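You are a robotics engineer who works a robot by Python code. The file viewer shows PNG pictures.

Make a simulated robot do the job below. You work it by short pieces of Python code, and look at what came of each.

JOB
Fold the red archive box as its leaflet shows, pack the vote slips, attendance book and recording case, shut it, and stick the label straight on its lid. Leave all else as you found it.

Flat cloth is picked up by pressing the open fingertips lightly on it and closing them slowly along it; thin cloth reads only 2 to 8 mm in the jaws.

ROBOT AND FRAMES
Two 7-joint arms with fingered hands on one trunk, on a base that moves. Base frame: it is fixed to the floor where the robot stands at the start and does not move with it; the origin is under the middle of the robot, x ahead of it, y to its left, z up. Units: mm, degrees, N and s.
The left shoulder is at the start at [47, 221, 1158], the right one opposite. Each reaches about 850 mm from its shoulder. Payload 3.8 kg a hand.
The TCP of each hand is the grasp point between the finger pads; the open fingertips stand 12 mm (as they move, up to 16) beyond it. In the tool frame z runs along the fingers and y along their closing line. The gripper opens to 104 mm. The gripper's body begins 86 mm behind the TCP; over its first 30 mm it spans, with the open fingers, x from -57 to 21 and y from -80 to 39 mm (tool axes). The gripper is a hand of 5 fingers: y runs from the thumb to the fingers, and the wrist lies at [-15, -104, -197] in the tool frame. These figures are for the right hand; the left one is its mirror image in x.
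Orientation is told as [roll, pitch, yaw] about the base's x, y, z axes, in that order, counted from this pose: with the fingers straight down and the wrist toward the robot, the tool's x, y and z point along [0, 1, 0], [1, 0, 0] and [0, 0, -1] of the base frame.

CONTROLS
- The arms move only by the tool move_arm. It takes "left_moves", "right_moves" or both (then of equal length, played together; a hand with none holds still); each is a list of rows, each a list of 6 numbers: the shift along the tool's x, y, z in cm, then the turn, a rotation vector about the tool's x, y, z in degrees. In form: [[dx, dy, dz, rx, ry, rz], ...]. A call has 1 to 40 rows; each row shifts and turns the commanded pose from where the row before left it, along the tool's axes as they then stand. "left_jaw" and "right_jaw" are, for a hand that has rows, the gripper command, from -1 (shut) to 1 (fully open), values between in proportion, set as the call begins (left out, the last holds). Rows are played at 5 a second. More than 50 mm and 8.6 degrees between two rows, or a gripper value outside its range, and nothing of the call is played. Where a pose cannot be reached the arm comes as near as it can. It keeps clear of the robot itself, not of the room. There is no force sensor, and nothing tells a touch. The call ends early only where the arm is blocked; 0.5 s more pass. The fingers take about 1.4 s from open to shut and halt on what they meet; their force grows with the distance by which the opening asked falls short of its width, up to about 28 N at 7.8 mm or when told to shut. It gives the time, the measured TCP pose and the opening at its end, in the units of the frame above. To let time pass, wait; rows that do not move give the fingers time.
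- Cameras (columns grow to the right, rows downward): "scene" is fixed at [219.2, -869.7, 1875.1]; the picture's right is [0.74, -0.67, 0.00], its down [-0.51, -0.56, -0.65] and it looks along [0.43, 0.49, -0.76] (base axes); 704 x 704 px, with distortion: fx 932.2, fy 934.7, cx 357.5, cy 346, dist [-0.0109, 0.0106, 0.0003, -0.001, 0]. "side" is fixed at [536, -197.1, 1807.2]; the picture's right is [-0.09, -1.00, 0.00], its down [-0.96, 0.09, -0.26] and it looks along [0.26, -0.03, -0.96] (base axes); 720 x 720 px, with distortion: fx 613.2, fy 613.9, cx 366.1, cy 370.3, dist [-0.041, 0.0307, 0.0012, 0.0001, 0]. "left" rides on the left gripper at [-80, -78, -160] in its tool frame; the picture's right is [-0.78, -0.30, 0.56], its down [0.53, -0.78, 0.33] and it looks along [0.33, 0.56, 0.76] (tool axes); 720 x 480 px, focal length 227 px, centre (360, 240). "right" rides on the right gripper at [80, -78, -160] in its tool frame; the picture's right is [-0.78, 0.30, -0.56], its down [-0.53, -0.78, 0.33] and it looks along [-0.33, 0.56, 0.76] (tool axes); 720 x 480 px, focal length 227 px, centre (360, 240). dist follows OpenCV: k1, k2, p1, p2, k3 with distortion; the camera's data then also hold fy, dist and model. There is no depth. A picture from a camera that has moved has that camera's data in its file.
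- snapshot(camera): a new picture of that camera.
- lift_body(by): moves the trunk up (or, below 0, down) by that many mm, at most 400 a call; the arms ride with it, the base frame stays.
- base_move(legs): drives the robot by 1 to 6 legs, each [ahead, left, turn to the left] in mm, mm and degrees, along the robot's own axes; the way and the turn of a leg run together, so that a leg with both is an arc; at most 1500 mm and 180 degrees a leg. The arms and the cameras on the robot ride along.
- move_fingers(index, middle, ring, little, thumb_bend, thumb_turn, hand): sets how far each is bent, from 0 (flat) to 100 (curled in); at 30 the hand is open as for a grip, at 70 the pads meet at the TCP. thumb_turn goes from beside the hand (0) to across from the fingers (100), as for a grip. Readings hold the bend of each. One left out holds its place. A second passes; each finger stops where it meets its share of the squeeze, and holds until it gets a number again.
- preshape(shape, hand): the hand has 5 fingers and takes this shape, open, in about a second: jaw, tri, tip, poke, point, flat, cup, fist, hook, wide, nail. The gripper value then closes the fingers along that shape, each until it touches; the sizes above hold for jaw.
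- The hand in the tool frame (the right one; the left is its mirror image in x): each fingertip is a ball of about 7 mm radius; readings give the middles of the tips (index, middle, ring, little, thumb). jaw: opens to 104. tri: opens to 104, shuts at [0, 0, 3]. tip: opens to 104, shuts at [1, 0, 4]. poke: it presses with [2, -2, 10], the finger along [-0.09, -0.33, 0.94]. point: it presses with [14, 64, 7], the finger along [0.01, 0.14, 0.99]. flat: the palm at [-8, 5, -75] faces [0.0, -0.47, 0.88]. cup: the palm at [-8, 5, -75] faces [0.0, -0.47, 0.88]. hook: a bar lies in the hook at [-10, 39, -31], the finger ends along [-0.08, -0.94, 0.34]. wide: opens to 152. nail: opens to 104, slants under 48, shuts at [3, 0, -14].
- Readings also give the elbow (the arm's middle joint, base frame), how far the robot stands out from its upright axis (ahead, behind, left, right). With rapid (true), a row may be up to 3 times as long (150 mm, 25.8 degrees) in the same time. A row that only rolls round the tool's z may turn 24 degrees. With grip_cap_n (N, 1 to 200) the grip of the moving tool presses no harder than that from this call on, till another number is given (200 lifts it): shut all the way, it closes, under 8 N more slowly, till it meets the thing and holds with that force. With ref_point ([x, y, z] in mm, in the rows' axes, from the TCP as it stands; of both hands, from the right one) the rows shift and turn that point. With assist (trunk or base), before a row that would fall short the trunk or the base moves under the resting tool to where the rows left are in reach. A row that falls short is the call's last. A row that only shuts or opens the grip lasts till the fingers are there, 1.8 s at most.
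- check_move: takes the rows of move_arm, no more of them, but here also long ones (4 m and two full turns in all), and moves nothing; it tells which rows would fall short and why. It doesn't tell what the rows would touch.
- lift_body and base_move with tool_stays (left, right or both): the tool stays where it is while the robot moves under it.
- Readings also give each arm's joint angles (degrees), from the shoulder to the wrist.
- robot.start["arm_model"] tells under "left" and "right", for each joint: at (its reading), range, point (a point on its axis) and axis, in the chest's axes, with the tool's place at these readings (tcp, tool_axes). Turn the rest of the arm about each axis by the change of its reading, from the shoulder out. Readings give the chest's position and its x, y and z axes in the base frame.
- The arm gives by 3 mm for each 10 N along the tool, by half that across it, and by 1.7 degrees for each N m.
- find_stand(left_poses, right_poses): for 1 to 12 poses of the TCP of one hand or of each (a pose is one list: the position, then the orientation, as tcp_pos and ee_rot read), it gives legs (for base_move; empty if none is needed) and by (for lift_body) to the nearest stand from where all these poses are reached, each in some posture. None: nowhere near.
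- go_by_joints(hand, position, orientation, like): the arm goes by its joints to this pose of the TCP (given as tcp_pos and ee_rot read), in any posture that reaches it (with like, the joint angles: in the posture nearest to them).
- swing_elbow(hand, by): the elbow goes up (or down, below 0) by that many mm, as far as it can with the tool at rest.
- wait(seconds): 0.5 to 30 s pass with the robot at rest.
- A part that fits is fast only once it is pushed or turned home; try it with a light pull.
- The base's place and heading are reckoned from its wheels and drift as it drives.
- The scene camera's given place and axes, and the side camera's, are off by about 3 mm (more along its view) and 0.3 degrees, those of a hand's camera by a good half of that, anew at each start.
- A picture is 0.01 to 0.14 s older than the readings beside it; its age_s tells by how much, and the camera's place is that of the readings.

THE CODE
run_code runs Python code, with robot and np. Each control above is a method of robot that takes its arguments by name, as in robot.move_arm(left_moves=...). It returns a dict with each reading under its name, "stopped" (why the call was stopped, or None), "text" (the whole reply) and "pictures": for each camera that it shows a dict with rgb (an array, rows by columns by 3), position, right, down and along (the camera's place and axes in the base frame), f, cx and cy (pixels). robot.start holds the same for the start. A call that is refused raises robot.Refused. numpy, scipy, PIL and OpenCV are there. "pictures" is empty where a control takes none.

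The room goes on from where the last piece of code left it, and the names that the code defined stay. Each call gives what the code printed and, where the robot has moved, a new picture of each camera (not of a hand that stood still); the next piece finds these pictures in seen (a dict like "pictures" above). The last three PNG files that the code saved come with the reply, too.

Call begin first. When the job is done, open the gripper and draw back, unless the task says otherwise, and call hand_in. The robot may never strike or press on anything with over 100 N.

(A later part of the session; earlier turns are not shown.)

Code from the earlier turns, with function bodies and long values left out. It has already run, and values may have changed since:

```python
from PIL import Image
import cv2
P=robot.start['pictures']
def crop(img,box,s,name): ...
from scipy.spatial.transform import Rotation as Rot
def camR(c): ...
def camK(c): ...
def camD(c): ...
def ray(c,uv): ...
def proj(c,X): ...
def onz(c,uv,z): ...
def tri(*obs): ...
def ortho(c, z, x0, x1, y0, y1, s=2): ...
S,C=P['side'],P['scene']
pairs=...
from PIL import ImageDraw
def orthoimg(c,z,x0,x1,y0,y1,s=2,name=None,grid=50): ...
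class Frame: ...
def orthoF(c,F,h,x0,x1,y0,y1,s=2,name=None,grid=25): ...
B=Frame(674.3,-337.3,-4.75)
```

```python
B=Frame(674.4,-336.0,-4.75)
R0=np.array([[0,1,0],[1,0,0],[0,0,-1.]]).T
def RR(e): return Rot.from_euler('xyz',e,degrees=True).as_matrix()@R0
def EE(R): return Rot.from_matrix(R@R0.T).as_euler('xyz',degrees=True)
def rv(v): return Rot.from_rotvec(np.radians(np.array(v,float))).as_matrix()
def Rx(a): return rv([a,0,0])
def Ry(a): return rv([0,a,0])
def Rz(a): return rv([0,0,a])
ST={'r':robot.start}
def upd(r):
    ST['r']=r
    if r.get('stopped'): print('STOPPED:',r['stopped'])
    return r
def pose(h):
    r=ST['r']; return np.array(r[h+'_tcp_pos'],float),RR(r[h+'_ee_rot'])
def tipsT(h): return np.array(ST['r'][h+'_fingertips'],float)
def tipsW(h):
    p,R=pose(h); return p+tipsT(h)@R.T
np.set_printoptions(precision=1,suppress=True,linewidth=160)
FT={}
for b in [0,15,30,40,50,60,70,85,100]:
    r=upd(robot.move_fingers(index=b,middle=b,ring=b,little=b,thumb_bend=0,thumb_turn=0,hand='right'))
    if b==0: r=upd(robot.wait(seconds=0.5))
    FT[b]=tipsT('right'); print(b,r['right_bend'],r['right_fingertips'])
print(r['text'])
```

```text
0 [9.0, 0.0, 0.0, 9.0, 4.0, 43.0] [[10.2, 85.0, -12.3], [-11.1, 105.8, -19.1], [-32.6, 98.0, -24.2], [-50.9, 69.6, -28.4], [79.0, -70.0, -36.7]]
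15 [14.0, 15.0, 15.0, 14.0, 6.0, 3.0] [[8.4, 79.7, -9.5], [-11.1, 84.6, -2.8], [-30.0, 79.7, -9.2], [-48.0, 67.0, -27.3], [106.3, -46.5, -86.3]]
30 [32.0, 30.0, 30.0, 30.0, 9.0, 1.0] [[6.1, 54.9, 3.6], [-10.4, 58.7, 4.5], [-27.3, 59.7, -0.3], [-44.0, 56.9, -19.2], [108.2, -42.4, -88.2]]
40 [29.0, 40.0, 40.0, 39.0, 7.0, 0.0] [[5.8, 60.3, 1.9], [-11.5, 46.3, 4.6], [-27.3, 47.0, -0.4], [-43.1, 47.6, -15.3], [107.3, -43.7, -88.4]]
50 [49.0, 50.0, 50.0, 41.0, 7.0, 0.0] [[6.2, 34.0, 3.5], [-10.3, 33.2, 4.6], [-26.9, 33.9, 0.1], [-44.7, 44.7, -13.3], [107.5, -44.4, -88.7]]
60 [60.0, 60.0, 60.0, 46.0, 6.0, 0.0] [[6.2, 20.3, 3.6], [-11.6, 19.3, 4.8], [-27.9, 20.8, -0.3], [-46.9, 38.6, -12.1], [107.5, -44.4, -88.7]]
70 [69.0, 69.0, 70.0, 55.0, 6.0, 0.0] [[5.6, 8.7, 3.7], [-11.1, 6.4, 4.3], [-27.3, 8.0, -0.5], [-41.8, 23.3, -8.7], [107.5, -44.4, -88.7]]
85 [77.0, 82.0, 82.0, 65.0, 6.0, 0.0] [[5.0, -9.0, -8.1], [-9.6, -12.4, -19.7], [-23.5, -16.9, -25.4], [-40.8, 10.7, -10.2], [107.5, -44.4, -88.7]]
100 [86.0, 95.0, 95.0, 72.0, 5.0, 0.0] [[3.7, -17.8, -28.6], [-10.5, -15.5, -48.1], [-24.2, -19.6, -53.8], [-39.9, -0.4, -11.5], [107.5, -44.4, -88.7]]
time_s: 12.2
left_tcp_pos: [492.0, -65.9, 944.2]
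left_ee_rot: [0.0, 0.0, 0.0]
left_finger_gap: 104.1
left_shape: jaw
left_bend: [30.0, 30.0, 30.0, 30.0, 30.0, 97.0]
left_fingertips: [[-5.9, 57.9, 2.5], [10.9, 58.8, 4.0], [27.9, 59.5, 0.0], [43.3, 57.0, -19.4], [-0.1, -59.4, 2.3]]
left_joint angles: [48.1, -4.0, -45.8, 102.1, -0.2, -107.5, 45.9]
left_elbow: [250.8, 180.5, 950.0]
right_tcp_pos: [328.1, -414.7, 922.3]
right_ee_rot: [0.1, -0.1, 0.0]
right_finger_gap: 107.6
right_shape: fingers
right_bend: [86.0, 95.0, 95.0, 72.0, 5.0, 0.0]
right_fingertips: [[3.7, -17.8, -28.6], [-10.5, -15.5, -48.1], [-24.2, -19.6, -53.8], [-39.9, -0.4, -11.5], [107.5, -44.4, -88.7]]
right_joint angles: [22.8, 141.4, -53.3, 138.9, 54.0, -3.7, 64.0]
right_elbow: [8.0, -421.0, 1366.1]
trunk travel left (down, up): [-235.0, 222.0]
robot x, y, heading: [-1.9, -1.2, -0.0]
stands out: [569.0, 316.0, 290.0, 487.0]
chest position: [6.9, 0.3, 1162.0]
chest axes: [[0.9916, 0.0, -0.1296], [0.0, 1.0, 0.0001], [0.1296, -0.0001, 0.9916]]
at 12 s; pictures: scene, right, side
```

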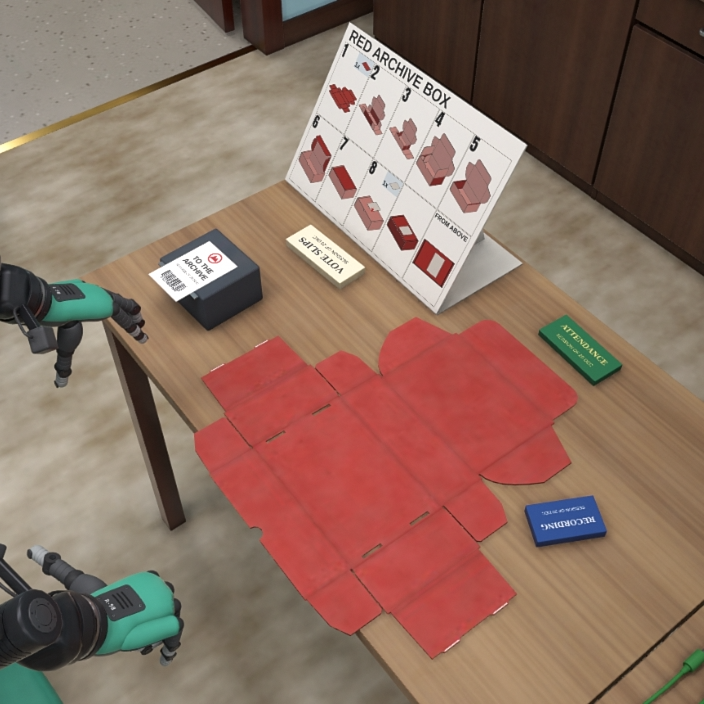

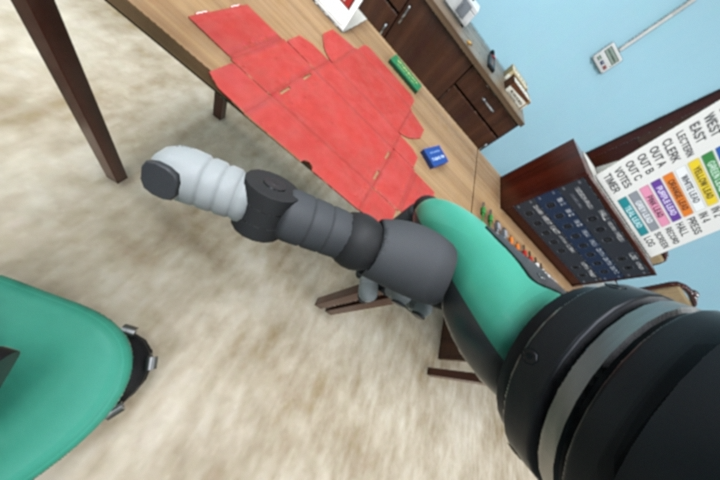

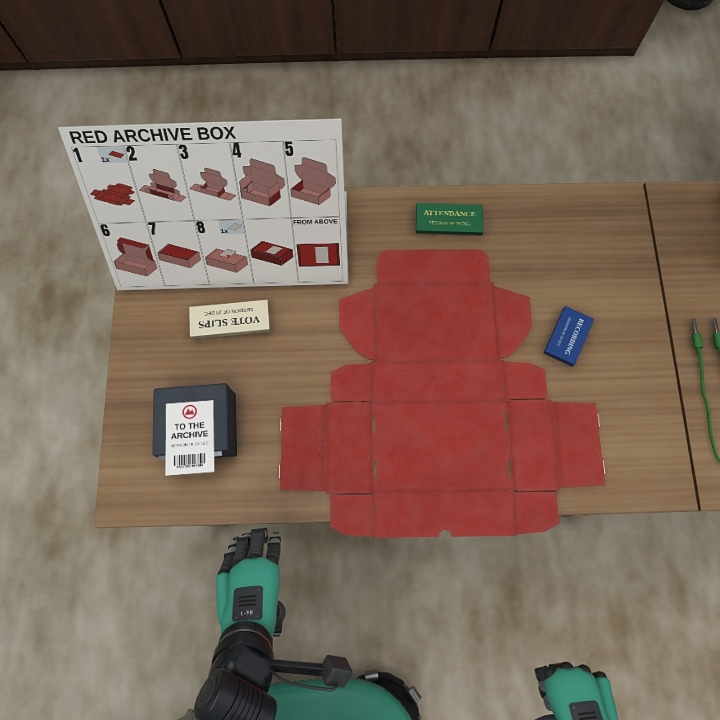

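```python
AM=robot.start['arm_model']
def fk_chest(h,q,allpts=False):
    m=AM[h]; T=np.eye(4); pts=[]
    for i in range(7):
        a=np.array(m['axis'][i]);a/=np.linalg.norm(a);p=np.array(m['point'][i])
        pts.append((T@np.r_[p,1])[:3])
        Ri=rv(a*(q[i]-m['at'][i])); Ti=np.eye(4);Ti[:3,:3]=Ri;Ti[:3,3]=p-Ri@p; T=T@Ti
    p=(T@np.r_[m['tcp'],1])[:3]; R=T[:3,:3]@np.array(m['tool_axes']).T
    return (p,R,np.array(pts)) if allpts else (p,R)
def chest():
    r=ST['r']; return np.array(r['chest position']),np.array(r['chest axes']).T
def fk(h,q,ch=None):
    c,Rc=ch or chest(); p,R,pts=fk_chest(h,q,True); return c+Rc@p,Rc@R,c+pts@Rc.T
from scipy.optimize import least_squares
def ik(h,p,R,q0,ch=None,w=0.05):
    rg=np.array(AM[h]['range'],float); q0=np.clip(np.array(q0,float),rg[:,0]+2.1,rg[:,1]-2.1)
    def f(q):
        pp,RR_,_=fk(h,q,ch); return np.r_[pp-p,np.degrees(Rot.from_matrix(R.T@RR_).as_rotvec())*3,w*(q-q0)]
    s=least_squares(f,q0,bounds=(rg[:,0]+2,rg[:,1]-2)); return s.x,np.linalg.norm(s.fun[:6])
print(fk('right',ST['r']['right_joint angles'])[0],pose('right')[0])
SH={}
for s in ['jaw','nail','tip','poke','point','flat','hook','fist','wide','jaw']:
    r=upd(robot.preshape(shape=s,hand='right')); r=upd(robot.wait(seconds=1.0)); SH[s]=tipsT('right'); print(s,r['right_bend'],r['right_fingertips'],r['right_finger_gap'])
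```

```text
[ 326.8 -413.2  921.5] [ 328.1 -414.7  922.3]
jaw [33.0, 30.0, 30.0, 30.0, 35.0, 97.0] [[6.4, 54.6, 4.0], [-11.3, 59.2, 4.2], [-26.6, 59.9, 0.8], [-43.6, 57.2, -18.3], [0.0, -59.5, 1.4]] 96.8
nail [32.0, 93.0, 95.0, 96.0, 30.0, 97.0] [[0.6, 55.0, 2.8], [-8.6, -3.2, -47.5], [-25.3, -6.5, -55.7], [-36.7, -8.9, -62.8], [0.5, -60.4, 1.2]] 100.3
tip [32.0, 93.0, 95.0, 96.0, 30.0, 97.0] [[0.6, 55.0, 2.8], [-8.6, -3.2, -47.5], [-25.3, -6.5, -55.7], [-36.7, -8.9, -62.8], [0.5, -60.4, 1.2]] 100.3
poke [71.0, 93.0, 95.0, 96.0, 100.0, 100.0] [[1.9, -0.5, 2.9], [-9.3, -4.4, -47.1], [-25.1, -6.9, -55.1], [-36.5, -10.0, -62.1], [5.6, -3.9, -40.9]] 0.3
point [29.0, 100.0, 100.0, 100.0, 99.0, 87.0] [[14.9, 62.8, 0.0], [-10.7, -6.7, -56.3], [-25.0, -10.2, -62.0], [-36.4, -7.9, -66.7], [18.0, 32.1, -26.9]] 95.7
flat [0.0, 0.0, 0.0, 0.0, 70.0, 0.0] [[11.6, 97.3, -25.5], [-10.0, 106.1, -19.0], [-32.1, 97.1, -23.9], [-55.2, 76.0, -35.6], [41.6, 57.4, -46.9]] 0.0
hook [59.0, 53.0, 58.0, 67.0, 76.0, 13.0] [[8.6, 33.6, -16.2], [-10.4, 37.0, -10.5], [-27.6, 31.0, -15.8], [-46.8, 22.4, -29.6], [48.5, 48.3, -41.7]] 40.0
fist [100.0, 100.0, 100.0, 100.0, 85.0, 84.0] [[6.0, -5.4, -57.9], [-9.2, -7.3, -57.2], [-23.7, -10.7, -62.5], [-36.9, -10.1, -67.3], [20.2, 18.7, -18.4]] 0.1
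wide [14.0, 16.0, 13.0, 0.0, 0.0, 100.0] [[5.7, 82.3, -13.7], [-11.1, 83.3, -12.9], [-27.8, 84.0, -16.8], [-46.7, 78.2, -38.3], [-0.2, -84.2, -15.8]] 151.8
jaw [30.0, 30.0, 30.0, 30.0, 34.0, 97.0] [[5.9, 58.3, 2.2], [-11.5, 58.7, 4.7], [-27.6, 59.0, -0.3], [-42.9, 56.4, -18.7], [0.1, -59.2, 1.7]] 98.4
at 34 s; pictures: scene, right, side
```

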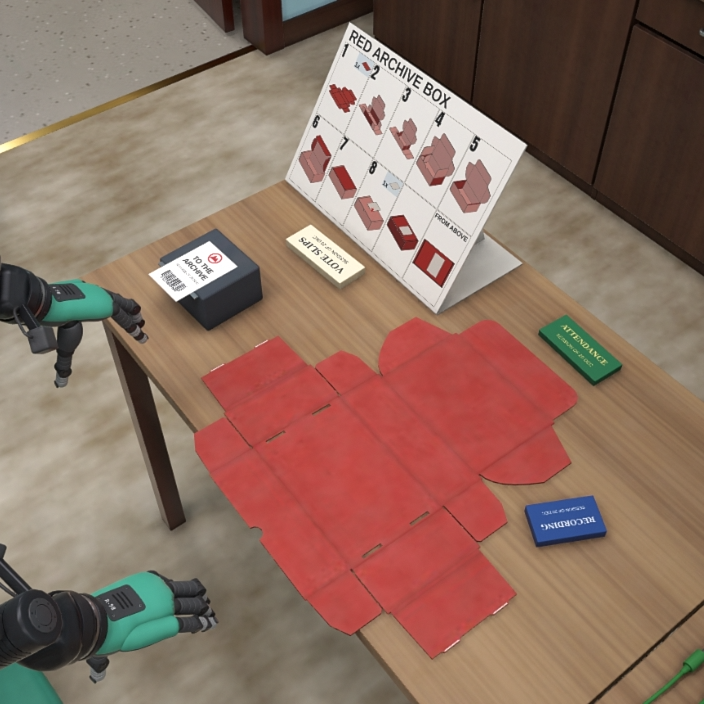

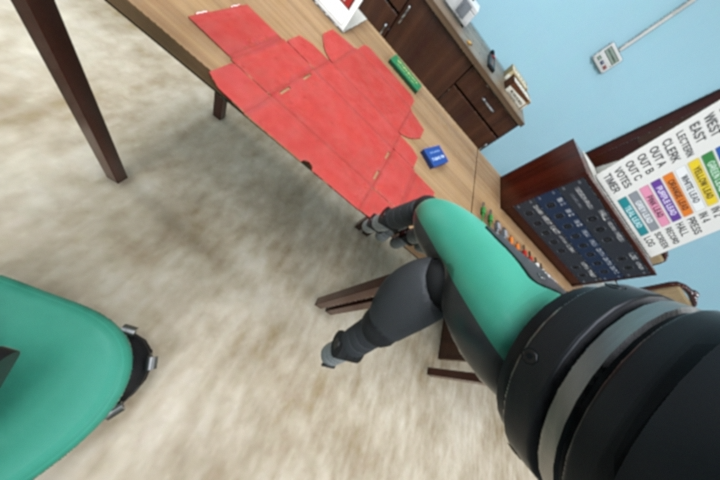

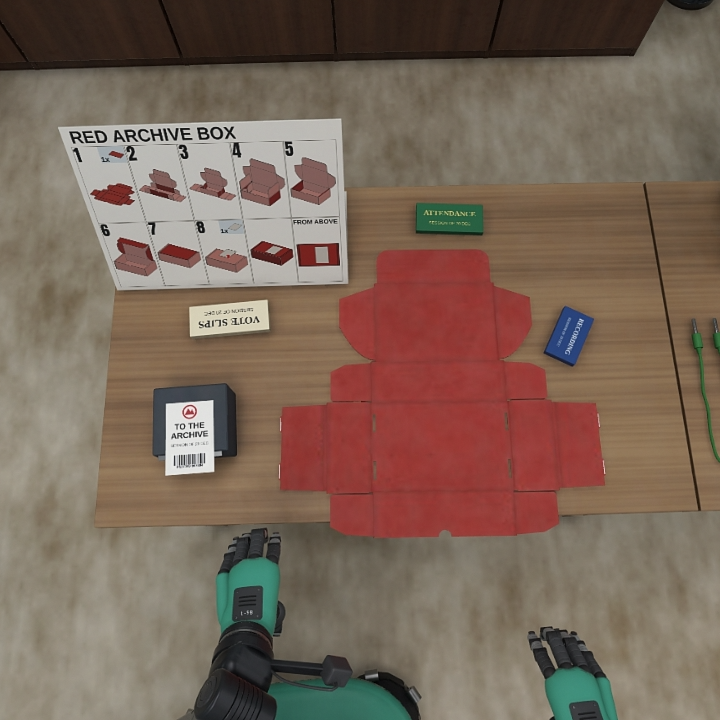

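```python
for h,sg in (('left',1),('right',-1)):
    for q0 in ([20,30,0,90,0,-30,0],[20,50,-20,90,0,-30,0],[30,45,20,90,-60,30,60],[30,45,-20,90,60,30,-60]):
        q,e=ik(h,np.array([500,sg*200,960.]),RR([0,0,0]),q0); print(h,q,round(e,1),fk(h,q)[2][3])
print(robot.find_stand(left_poses=[[674,-280,800,0,0,0],[900,-200,800,0,0,-60]],right_poses=[[540,-330,780,0,-60,0],[900,-500,800,0,0,60]]))
```

```text
left [  31.9   14.9   -7.8  123.    13.3 -107.8   15.2] 0.1 [190.5 292.7 911.5]
left [  35.6   30.7  -16.2  123.    26.9 -102.7   29.4] 0.1 [191.8 363.5 945.3]
left [  28.8    1.7    8.9  122.7 -162.   106.1  170. ] 47.8 [179.8 235.  896. ]
left [-17.  145.    1.  121.8 162.    1.7 -11.1] 57.7 [ 172.3  388.5 1363. ]
right [  31.9   15.    -7.7  123.    13.5 -107.7   15.2] 0.1 [ 190.2 -292.7  911.6]
right [  35.5   30.9  -16.1  123.    27.1 -102.6   29.4] 0.1 [ 191.3 -363.6  945.6]
right [  28.8    1.8    8.9  122.7 -162.   106.1  170. ] 47.5 [ 179.7 -234.5  896. ]
right [-16.9 145.    0.9 121.8 162.    1.7 -11.2] 57.5 [ 172.1 -387.8 1363.1]
{'stopped': None, 'text': 'legs: [[375.0, -150.0, 0.0]]\nby: 0.0', 'legs': [[375.0, -150.0, 0.0]], 'by': 0.0, 'pictures': {}}
at 34 s; pictures: scene, side
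```

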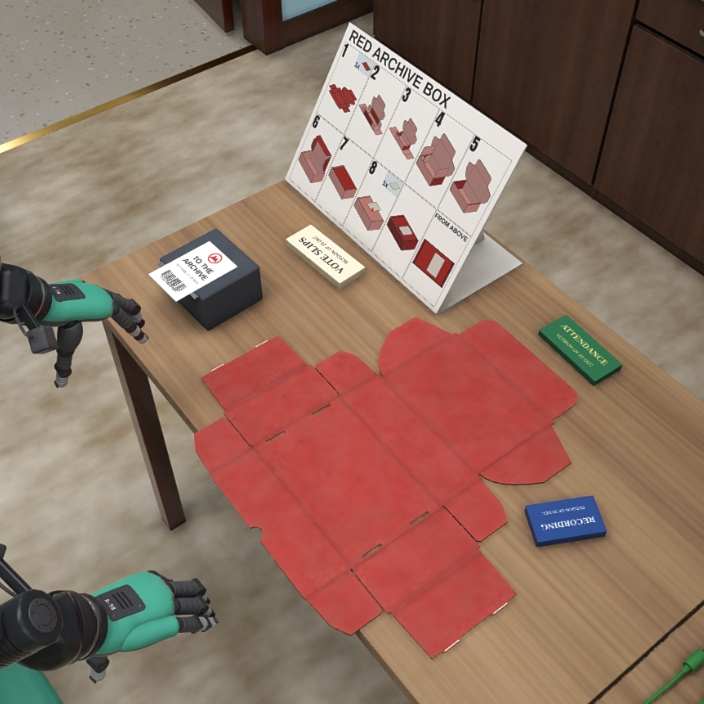

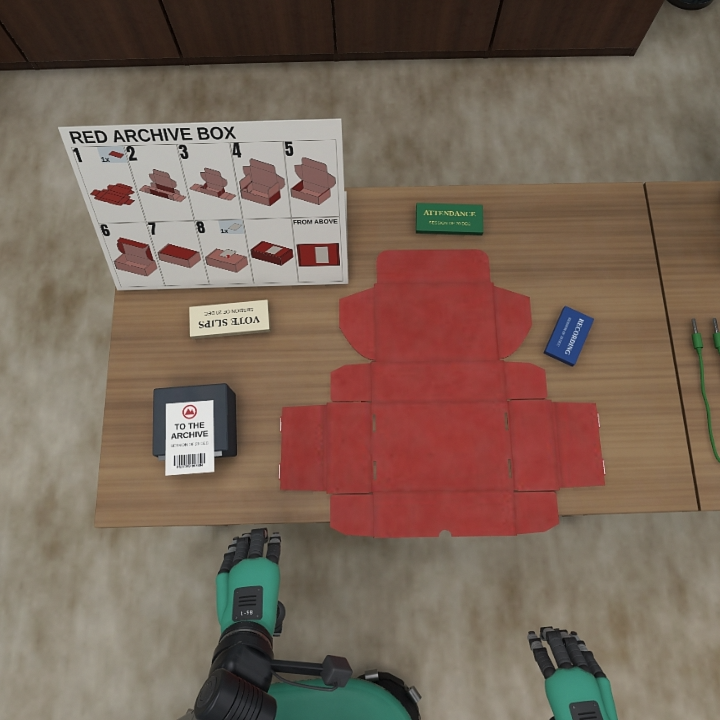

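```python
r=upd(robot.go_by_joints(hand='left',position=[470,200,970],orientation=[0,0,0],like=[35.6,35,-16.2,123,30,-102.7,32]))
r=upd(robot.go_by_joints(hand='right',position=[470,-200,970],orientation=[0,0,0],like=[35.6,35,-16.2,123,30,-102.7,32]))
print(r['text'])
r=upd(robot.lift_body(by=80))
print(r['text'])
```

```text
time_s: 39.9
left_tcp_pos: [470.6, 200.0, 969.6]
left_ee_rot: [-0.3, 0.1, 0.0]
left_finger_gap: 104.1
left_shape: jaw
left_bend: [30.0, 30.0, 30.0, 30.0, 30.0, 97.0]
left_fingertips: [[-5.9, 57.9, 2.5], [10.9, 58.8, 4.0], [27.9, 59.5, 0.0], [43.3, 57.0, -19.4], [-0.1, -59.4, 2.3]]
left_joint angles: [41.3, 50.0, -26.3, 129.6, 41.9, -96.3, 45.7]
left_elbow: [179.7, 433.2, 1006.1]
right_tcp_pos: [470.5, -201.4, 970.2]
right_ee_rot: [0.1, -0.2, 0.0]
right_finger_gap: 98.4
right_shape: jaw
right_bend: [30.0, 30.0, 30.0, 30.0, 34.0, 97.0]
right_fingertips: [[5.9, 58.3, 2.2], [-11.5, 58.7, 4.7], [-27.6, 59.0, -0.3], [-42.9, 56.4, -18.7], [0.1, -59.2, 1.7]]
right_joint angles: [41.6, 50.2, -26.7, 129.8, 41.8, -96.3, 45.8]
right_elbow: [176.8, -435.7, 1008.4]
trunk travel left (down, up): [-235.0, 222.0]
robot x, y, heading: [-1.9, -1.2, -0.0]
stands out: [546.0, 316.0, 515.0, 515.0]
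chest position: [7.1, -0.1, 1162.6]
chest axes: [[0.9916, 0.0, -0.129], [0.0, 1.0, 0.0], [0.129, 0.0, 0.9916]]
time_s: 41.5
left_tcp_pos: [471.3, 200.9, 1049.3]
left_ee_rot: [0.0, 0.0, 0.1]
left_finger_gap: 104.1
left_shape: jaw
left_bend: [30.0, 30.0, 30.0, 30.0, 30.0, 97.0]
left_fingertips: [[-5.9, 57.9, 2.5], [10.9, 58.8, 4.0], [27.9, 59.5, 0.0], [43.3, 57.0, -19.4], [-0.1, -59.4, 2.3]]
left_joint angles: [36.2, 43.5, -24.4, 125.2, 36.9, -97.7, 40.3]
left_elbow: [167.2, 412.2, 1072.8]
right_tcp_pos: [470.9, -199.3, 1048.1]
right_ee_rot: [0.1, -0.1, 0.0]
right_finger_gap: 98.4
right_shape: jaw
right_bend: [30.0, 30.0, 30.0, 30.0, 34.0, 97.0]
right_fingertips: [[5.9, 58.3, 2.2], [-11.5, 58.7, 4.7], [-27.6, 59.0, -0.3], [-42.9, 56.4, -18.7], [0.1, -59.2, 1.7]]
right_joint angles: [36.3, 43.5, -24.3, 125.1, 37.2, -97.7, 40.2]
right_elbow: [167.9, -410.5, 1070.7]
trunk travel left (down, up): [-315.0, 142.0]
robot x, y, heading: [-1.9, -1.2, -0.0]
stands out: [547.0, 316.0, 492.0, 492.0]
chest position: [-14.3, -0.5, 1243.6]
chest axes: [[0.9985, 0.0, -0.0549], [0.0, 1.0, 0.0], [0.0549, 0.0, 0.9985]]
at 41 s; pictures: scene, right, left, side
```

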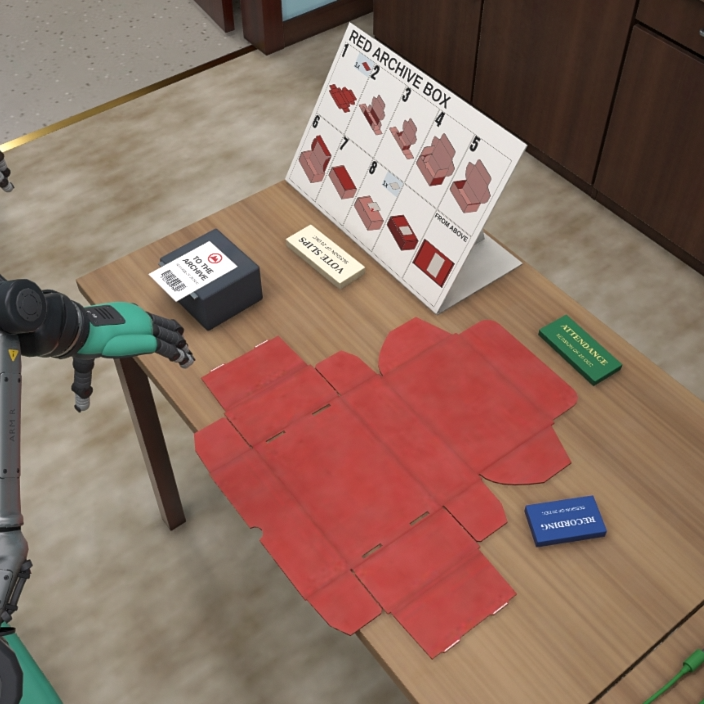

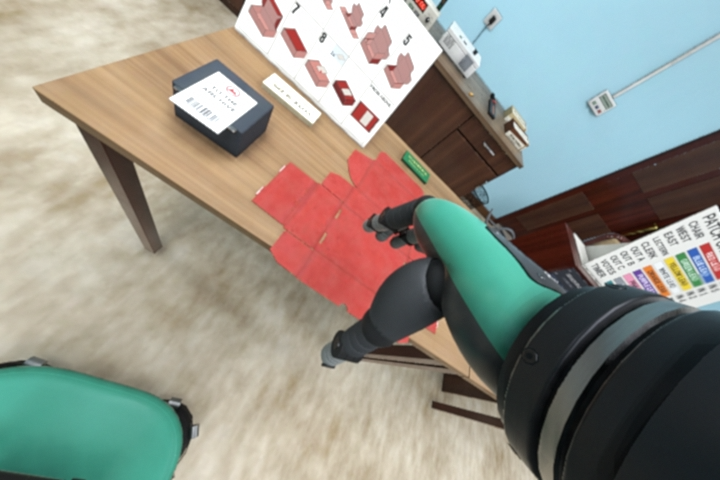

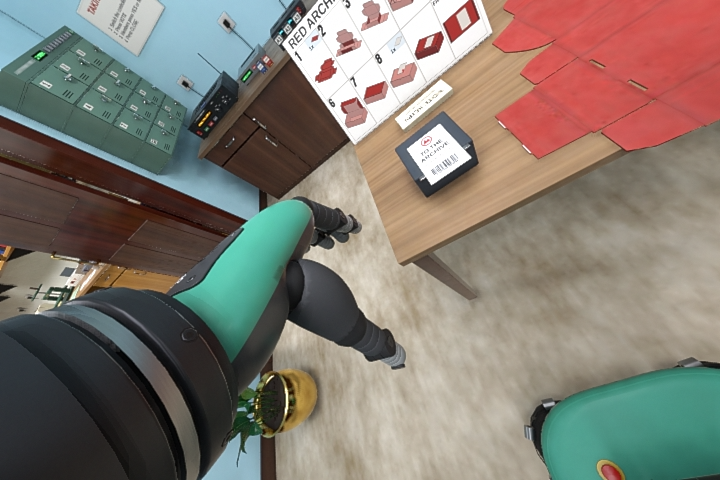

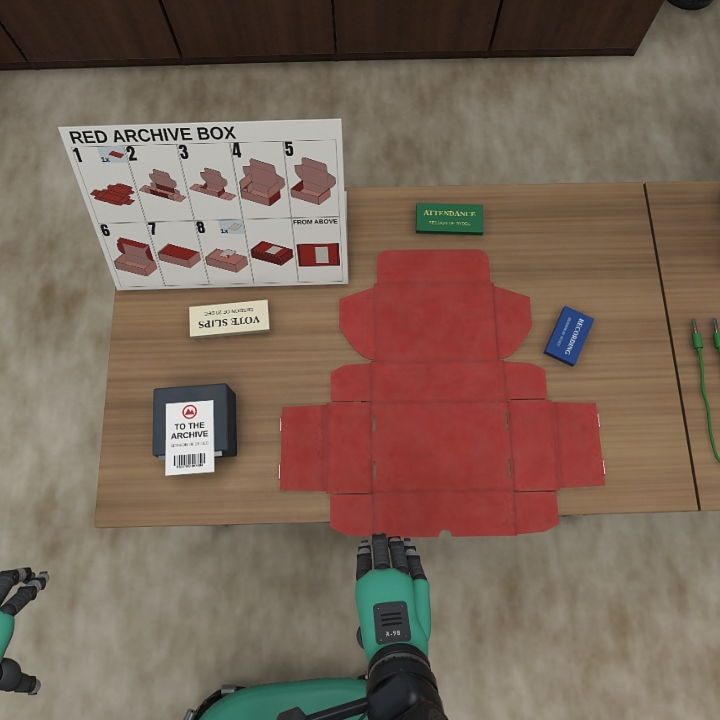

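```python
r=upd(robot.base_move(legs=[[0,-294,0],[188,0,-4.75]]))
print(r['text'])
```

```text
time_s: 45.5
left_tcp_pos: [668.6, -148.7, 1051.5]
left_ee_rot: [0.0, 0.0, -4.9]
left_finger_gap: 104.1
left_shape: jaw
left_bend: [30.0, 30.0, 30.0, 30.0, 30.0, 97.0]
left_fingertips: [[-5.9, 57.9, 2.5], [10.9, 58.8, 4.0], [27.9, 59.5, 0.0], [43.3, 57.0, -19.4], [-0.1, -59.4, 2.3]]
left_joint angles: [36.4, 43.5, -24.3, 125.0, 37.3, -97.9, 40.2]
left_elbow: [389.8, 91.3, 1070.2]
right_tcp_pos: [634.6, -546.9, 1050.1]
right_ee_rot: [0.0, -0.2, -5.0]
right_finger_gap: 98.4
right_shape: jaw
right_bend: [30.0, 30.0, 30.0, 30.0, 34.0, 97.0]
right_fingertips: [[5.9, 58.3, 2.2], [-11.5, 58.7, 4.7], [-27.6, 59.0, -0.3], [-42.9, 56.4, -18.7], [0.1, -59.2, 1.7]]
right_joint angles: [36.3, 43.6, -24.3, 125.1, 37.2, -97.7, 40.3]
right_elbow: [319.0, -734.2, 1072.9]
trunk travel left (down, up): [-315.0, 141.0]
robot x, y, heading: [184.0, -306.5, -5.0]
stands out: [544.0, 370.0, 491.0, 492.0]
chest position: [170.2, -304.6, 1244.0]
chest axes: [[0.9948, -0.0867, -0.0526], [0.0868, 0.9962, -0.0002], [0.0524, -0.0044, 0.9986]]
at 46 s; pictures: scene, right, left, side
```

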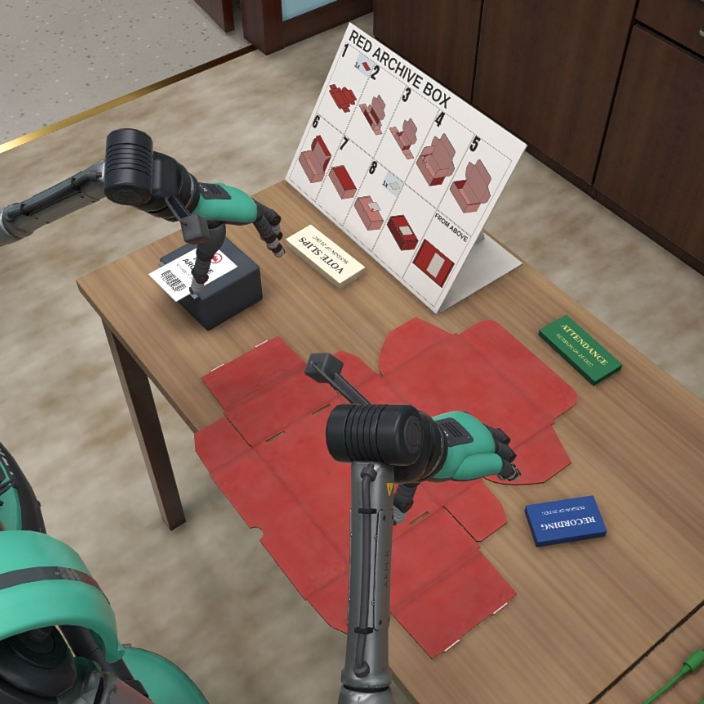

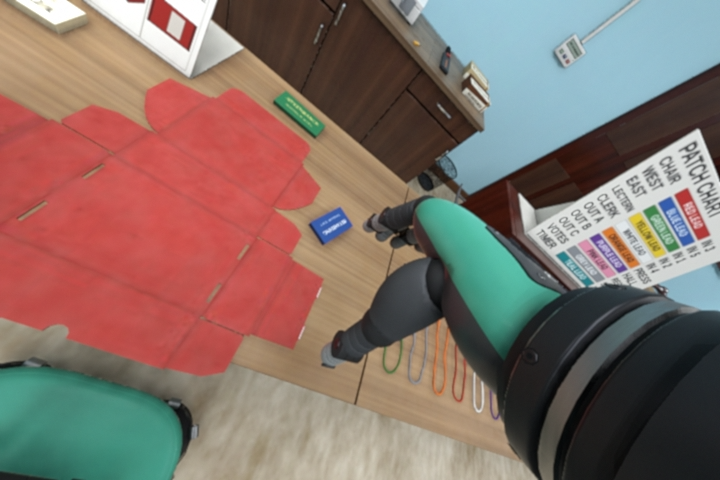

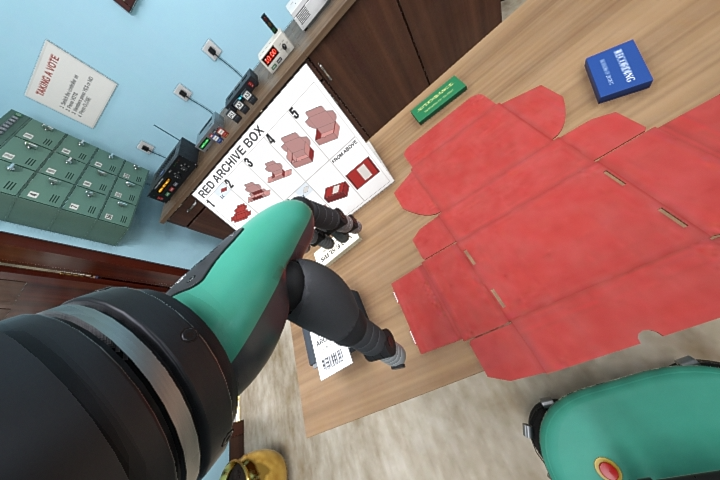

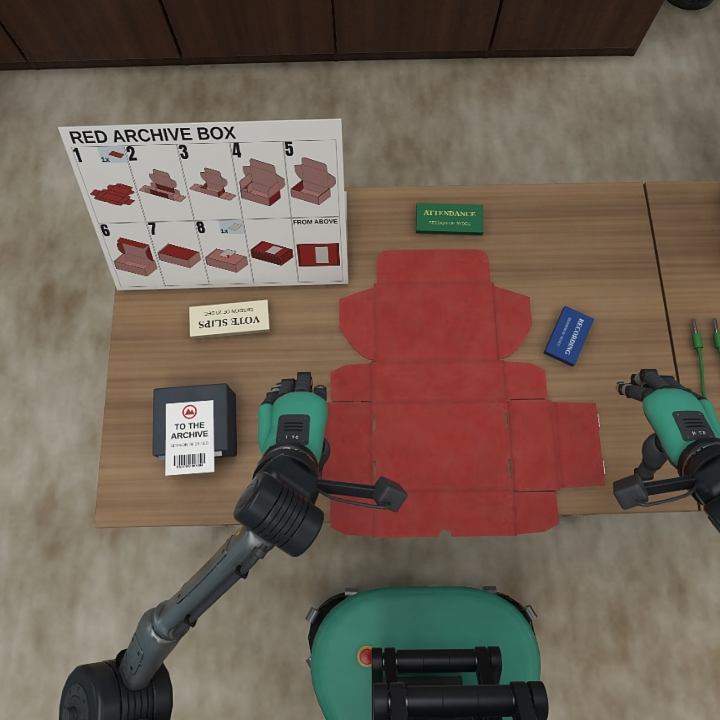

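```python
def mir(pl): return [(x,-y) for x,y in pl]
PAN={} # name:(parent,hinge point,axis,polygon)
PAN['base']=(None,None,None,[(-74.5,-117),(74.5,-117),(74.5,117),(-74.5,117)])
PAN['F']=('base',(-74.5,0),(0,1),[(-74.5,-115),(-147.5,-115),(-147.5,-10),(-138,-5),(-138,5),(-147.5,10),(-147.5,115),(-74.5,115)])
PAN['K']=('base',(74.5,0),(0,-1),[(74.5,-115),(147,-115),(147,115),(74.5,115)])
PAN['lid']=('K',(147,0),(0,-1),[(147,-107.5),(294,-107.5),(294,107.5),(147,107.5)])
PAN['tuck']=('lid',(294,0),(0,-1),[(294,-103),(345,-102),(356,-96),(360,-85),(360,85),(356,96),(345,102),(294,103)])
ear=[(78,115),(78,181),(83,186),(129,186),(142,161),(145,115)]
dust=[(150,107.5),(152,118),(160,132),(175,147),(212,171),(265,171),(287,107.5)]
so=[(-76,117),(76,117),(76,191.5),(-76,191.5)]; rim=[(-72.5,191.5),(72.5,191.5),(72.5,197.5),(-72.5,197.5)]
inn=[(-72.5,197.5),(72.5,197.5),(69.5,269),(52,269),(51,272),(29,272),(28,269),(-28,269),(-29,272),(-51,272),(-52,269),(-69.5,269)]
for s,sg in (('L',1),('R',-1)):
    m=(lambda p:p) if sg>0 else mir
    PAN['eK'+s]=('K',(0,sg*115),(sg,0),m(ear)); PAN['eF'+s]=('F',(0,sg*115),(sg,0),m([(-x,y) for x,y in ear]))
    PAN['d'+s]=('lid',(0,sg*107.5),(sg,0),m(dust))
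    PAN['S'+s]=('base',(0,sg*117),(sg,0),m(so)); PAN['r'+s]=('S'+s,(0,sg*191.5),(sg,0),m(rim)); PAN['I'+s]=('r'+s,(0,sg*197.5),(sg,0),m(inn))
def panT(n,A):
    par,hp,ax,_=PAN[n]
    if par is None: return np.eye(4)
    Rm=rv(np.r_[ax,0]*A.get(n,0.)); T=np.eye(4); p=np.r_[hp,0.]; T[:3,:3]=Rm; T[:3,3]=p-Rm@p
    return panT(par,A)@T
def panP(n,A,pts=None):
    pts=np.array(PAN[n][3] if pts is None else pts,float); pts=np.atleast_2d(pts)
    if pts.shape[1]==2: pts=np.c_[pts,np.zeros(len(pts))]
    T=panT(n,A); return pts@T[:3,:3].T+T[:3,3]
def overlay(c,F,A,box=None,s=2,name=None,hands=True,only=None,extra=None):
    img=Image.fromarray(c['rgb']); box=box or (0,0,img.width,img.height)
    im=img.crop(box); im=im.resize((int(im.width*s),int(im.height*s)),Image.BICUBIC); d=ImageDraw.Draw(im)
    def px(X): return (proj(c,X)+0.5-np.array(box[:2]))*s
    def front(X): return np.all((np.atleast_2d(X)-c['position'])@c['along']>10)
    if F is not None:
      for n in (only or PAN):
        X=F.w(panP(n,A))
        for a,b in zip(X,np.roll(X,-1,0)):
            if front([a,b]): u=px([a,b]); d.line([tuple(u[0]),tuple(u[1])],fill=(0,255,255),width=1)
    if hands:
        for h in ('left','right'):
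            for X in tipsW(h):
                if front(X):
                    u=px(X)[0]; rr=7*c['f']/((X-c['position'])@c['along'])*s
                    d.ellipse([u[0]-rr,u[1]-rr,u[0]+rr,u[1]+rr],outline=(255,255,0))
    if extra is not None:
        for X in extra:
            u=px(X)[0]; d.ellipse([u[0]-3,u[1]-3,u[0]+3,u[1]+3],outline=(0,255,0))
    if name: im.save(name)
    return im
A={}
overlay(seen['left'],B,A,(300,0,720,420),3,'a.png')
overlay(seen['right'],B,A,(0,40,440,400),3,'b.png')
overlay(seen['scene'],B,A,(160,180,600,680),2.5,'c.png')
```

```text
at 46 s; pictures: a.png, b.png, c.png
```

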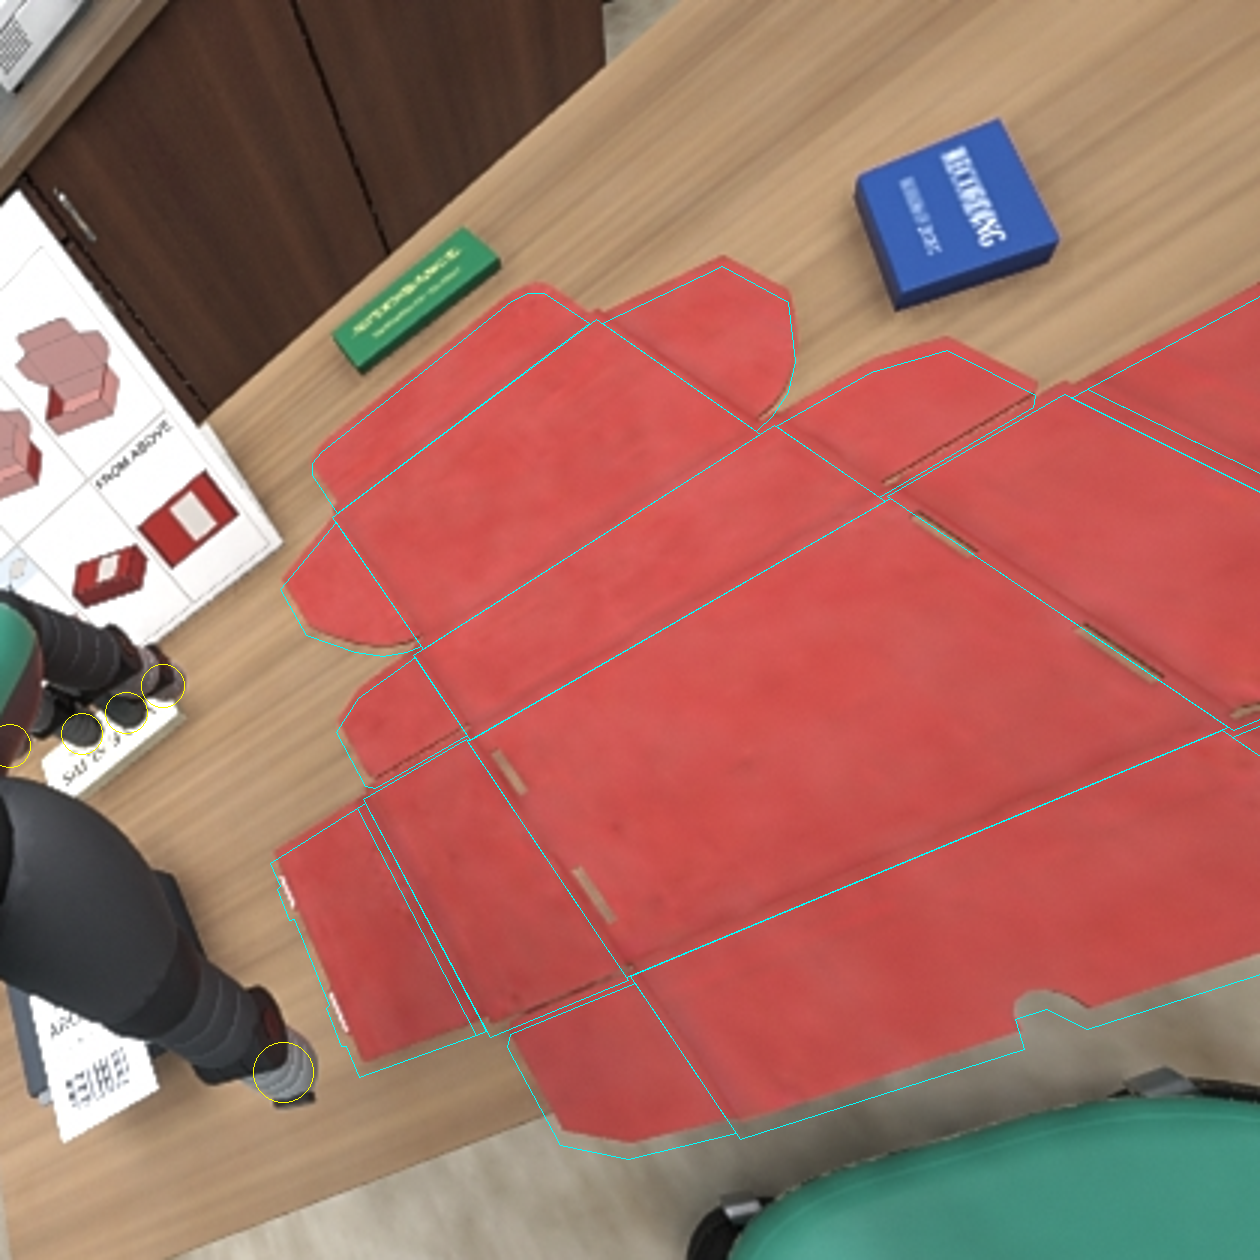

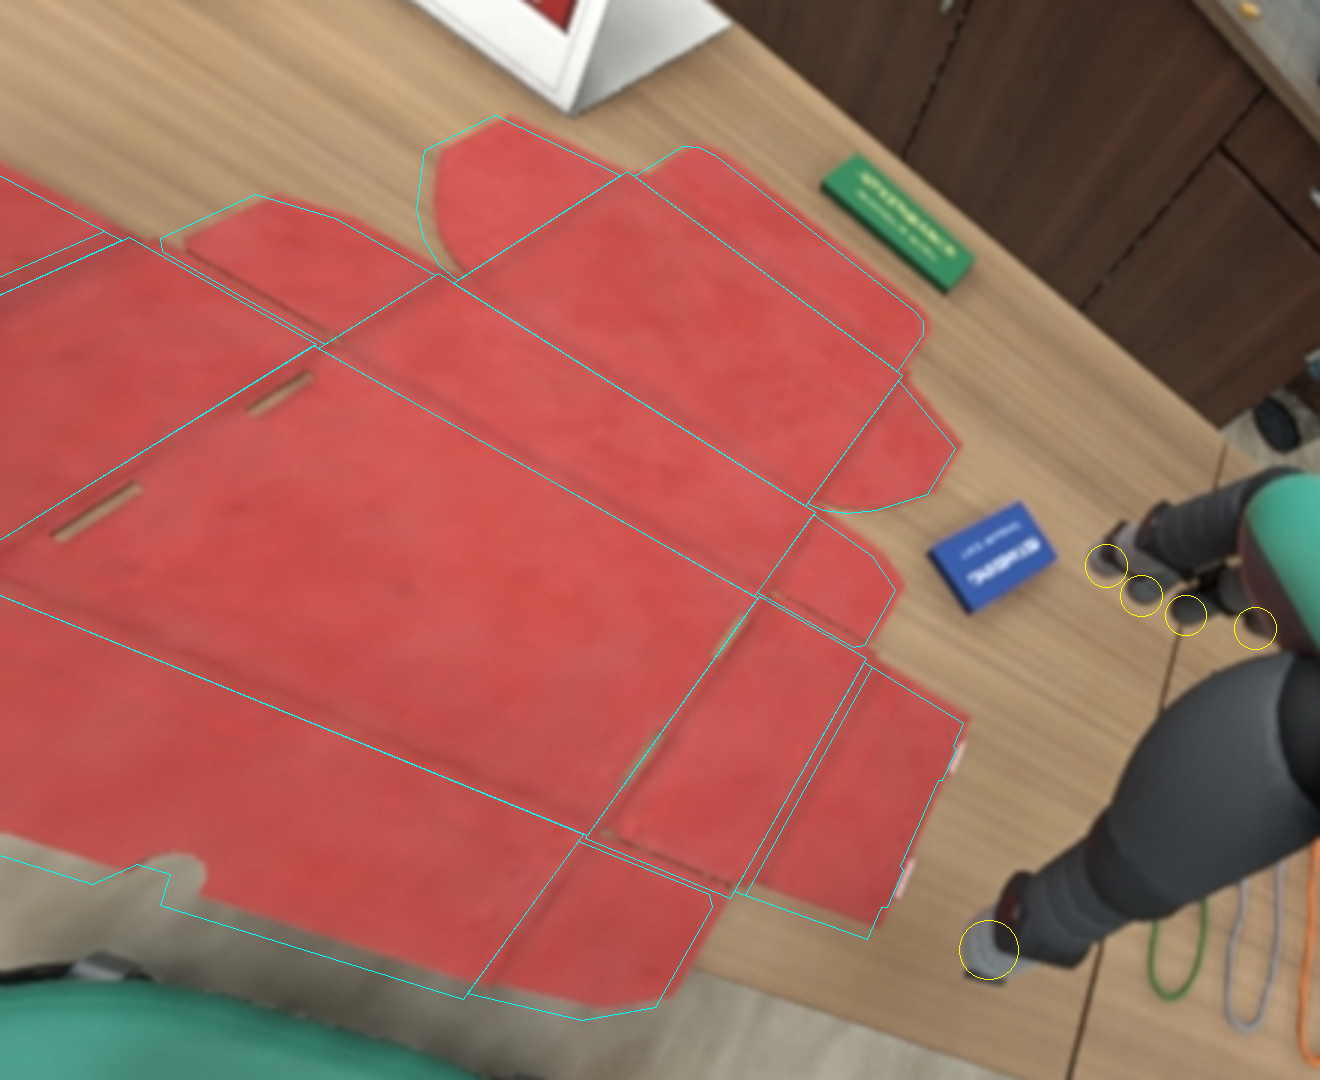

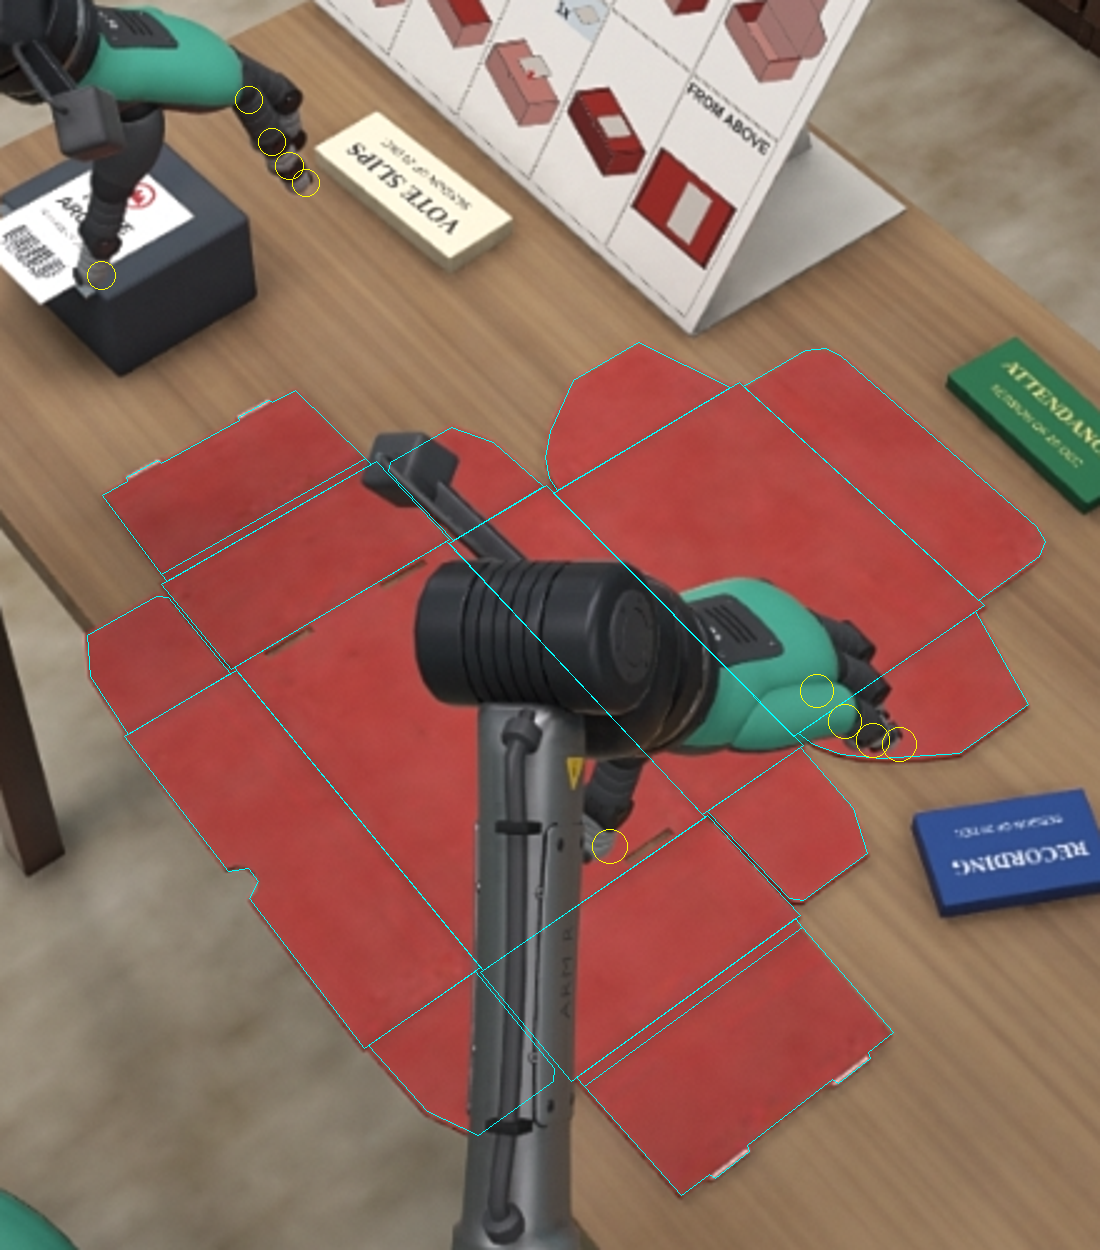

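```python
from scipy.ndimage import map_coordinates
def redness(c):
    a=c['rgb'].astype(float); return (a[...,0]-a[...,1])/(a.sum(2)+1)
def outline_segs():
    segs=[]
    def add(pl,idx): 
        for i in idx: segs.append((np.array(pl[i],float),np.array(pl[(i+1)%len(pl)],float),np.mean(pl,0)))
    add(PAN['F'][3],[1,5]); add(PAN['tuck'][3],[0,3,6])
    for s in 'LR':
        add(PAN['eK'+s][3],[2,3,4]); add(PAN['eF'+s][3],[2,3,4]); add(PAN['d'+s][3],[4,5]); add(PAN['I'+s][3],[1,6,11])
    return segs
def edge_obs(c,F,rng=8):
    Rn=redness(c); a=c['rgb'].astype(float); out=[]
    for p,q,cen in outline_segs():
        L=np.linalg.norm(q-p); n=max(2,int(L/8))
        for t in np.linspace(0.15,0.85,n):
            X=p+(q-p)*t; u=proj(c,F.w([[*X,0],[*(X+(q-p)/L),0],[*cen,0]]))
            tg=u[1]-u[0]; tg/=np.linalg.norm(tg); nn=np.array([-tg[1],tg[0]])
            if nn@(u[0]-u[2])<0: nn=-nn
            ts=np.arange(-rng,rng+.01,.25); pp=u[0]+ts[:,None]*nn
            if pp.min()<1 or pp[:,0].max()>Rn.shape[1]-2 or pp[:,1].max()>Rn.shape[0]-2: continue
            v=map_coordinates(Rn,[pp[:,1],pp[:,0]],order=1)
            lo,hi=v[-4:].mean(),v[:4].mean()
            if hi<0.25 or lo>0.17 or lo<0.0: continue
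            k=np.where(v>(lo+hi)/2)[0].max()
            if k>=len(v)-1: continue
            tt=ts[k]+.25*(v[k]-(lo+hi)/2)/(v[k]-v[k+1]); out.append((X,u[0]+tt*nn,nn))
    return out
def fitflat(cams,F,fixz=None):
    for rng in (11,4):
        ob=[edge_obs(c,F,rng) for c in cams]
        def f(x):
            G=Frame(x[0],x[1],x[2],fixz or x[3]); res=[]
            for c,o in zip(cams,ob):
                X=np.array([[*a[0],0] for a in o]); res.append(((proj(c,G.w(X))-np.array([a[1] for a in o]))*np.array([a[2] for a in o])).sum(1))
            return np.concatenate(res)
        s=least_squares(f,[F.o[0],F.o[1],F.yaw,F.o[2]],loss='soft_l1',f_scale=.5); F=Frame(s.x[0],s.x[1],s.x[2],fixz or s.x[3])
    print(np.round(s.x,2).tolist(),'rms',round(float(np.sqrt(np.mean(s.fun**2))),2),[len(o) for o in ob]); return F
for k in ('left','right'): fitflat([seen[k]],B)
Bh=fitflat([seen['left'],seen['right']],B)
for k in ('left','right'): fitflat([P[k]],B)
fitflat([P['left'],P['right']],B)
for k in ('scene','side'): fitflat([P[k]],B)
Bf=fitflat([P['scene'],P['side']],B)
```

```text
[679.76, -341.41, -4.74, 787.38] rms 0.25 [148]
[680.3, -340.66, -4.66, 786.72] rms 0.27 [144]
[680.01, -341.2, -4.67, 787.29] rms 0.33 [148, 144]
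[674.47, -335.45, -4.8, 786.66] rms 0.31 [107]
[674.83, -338.48, -4.49, 785.9] rms 0.43 [156]
[674.95, -336.89, -4.66, 785.87] rms 0.55 [107, 155]
[671.83, -338.34, -4.91, 790.41] rms 0.25 [185]
[674.46, -336.2, -4.7, 784.16] rms 0.21 [185]
[673.97, -336.12, -4.79, 785.88] rms 0.51 [185, 185]
at 46 s; pictures: none, as the robot has not moved
```

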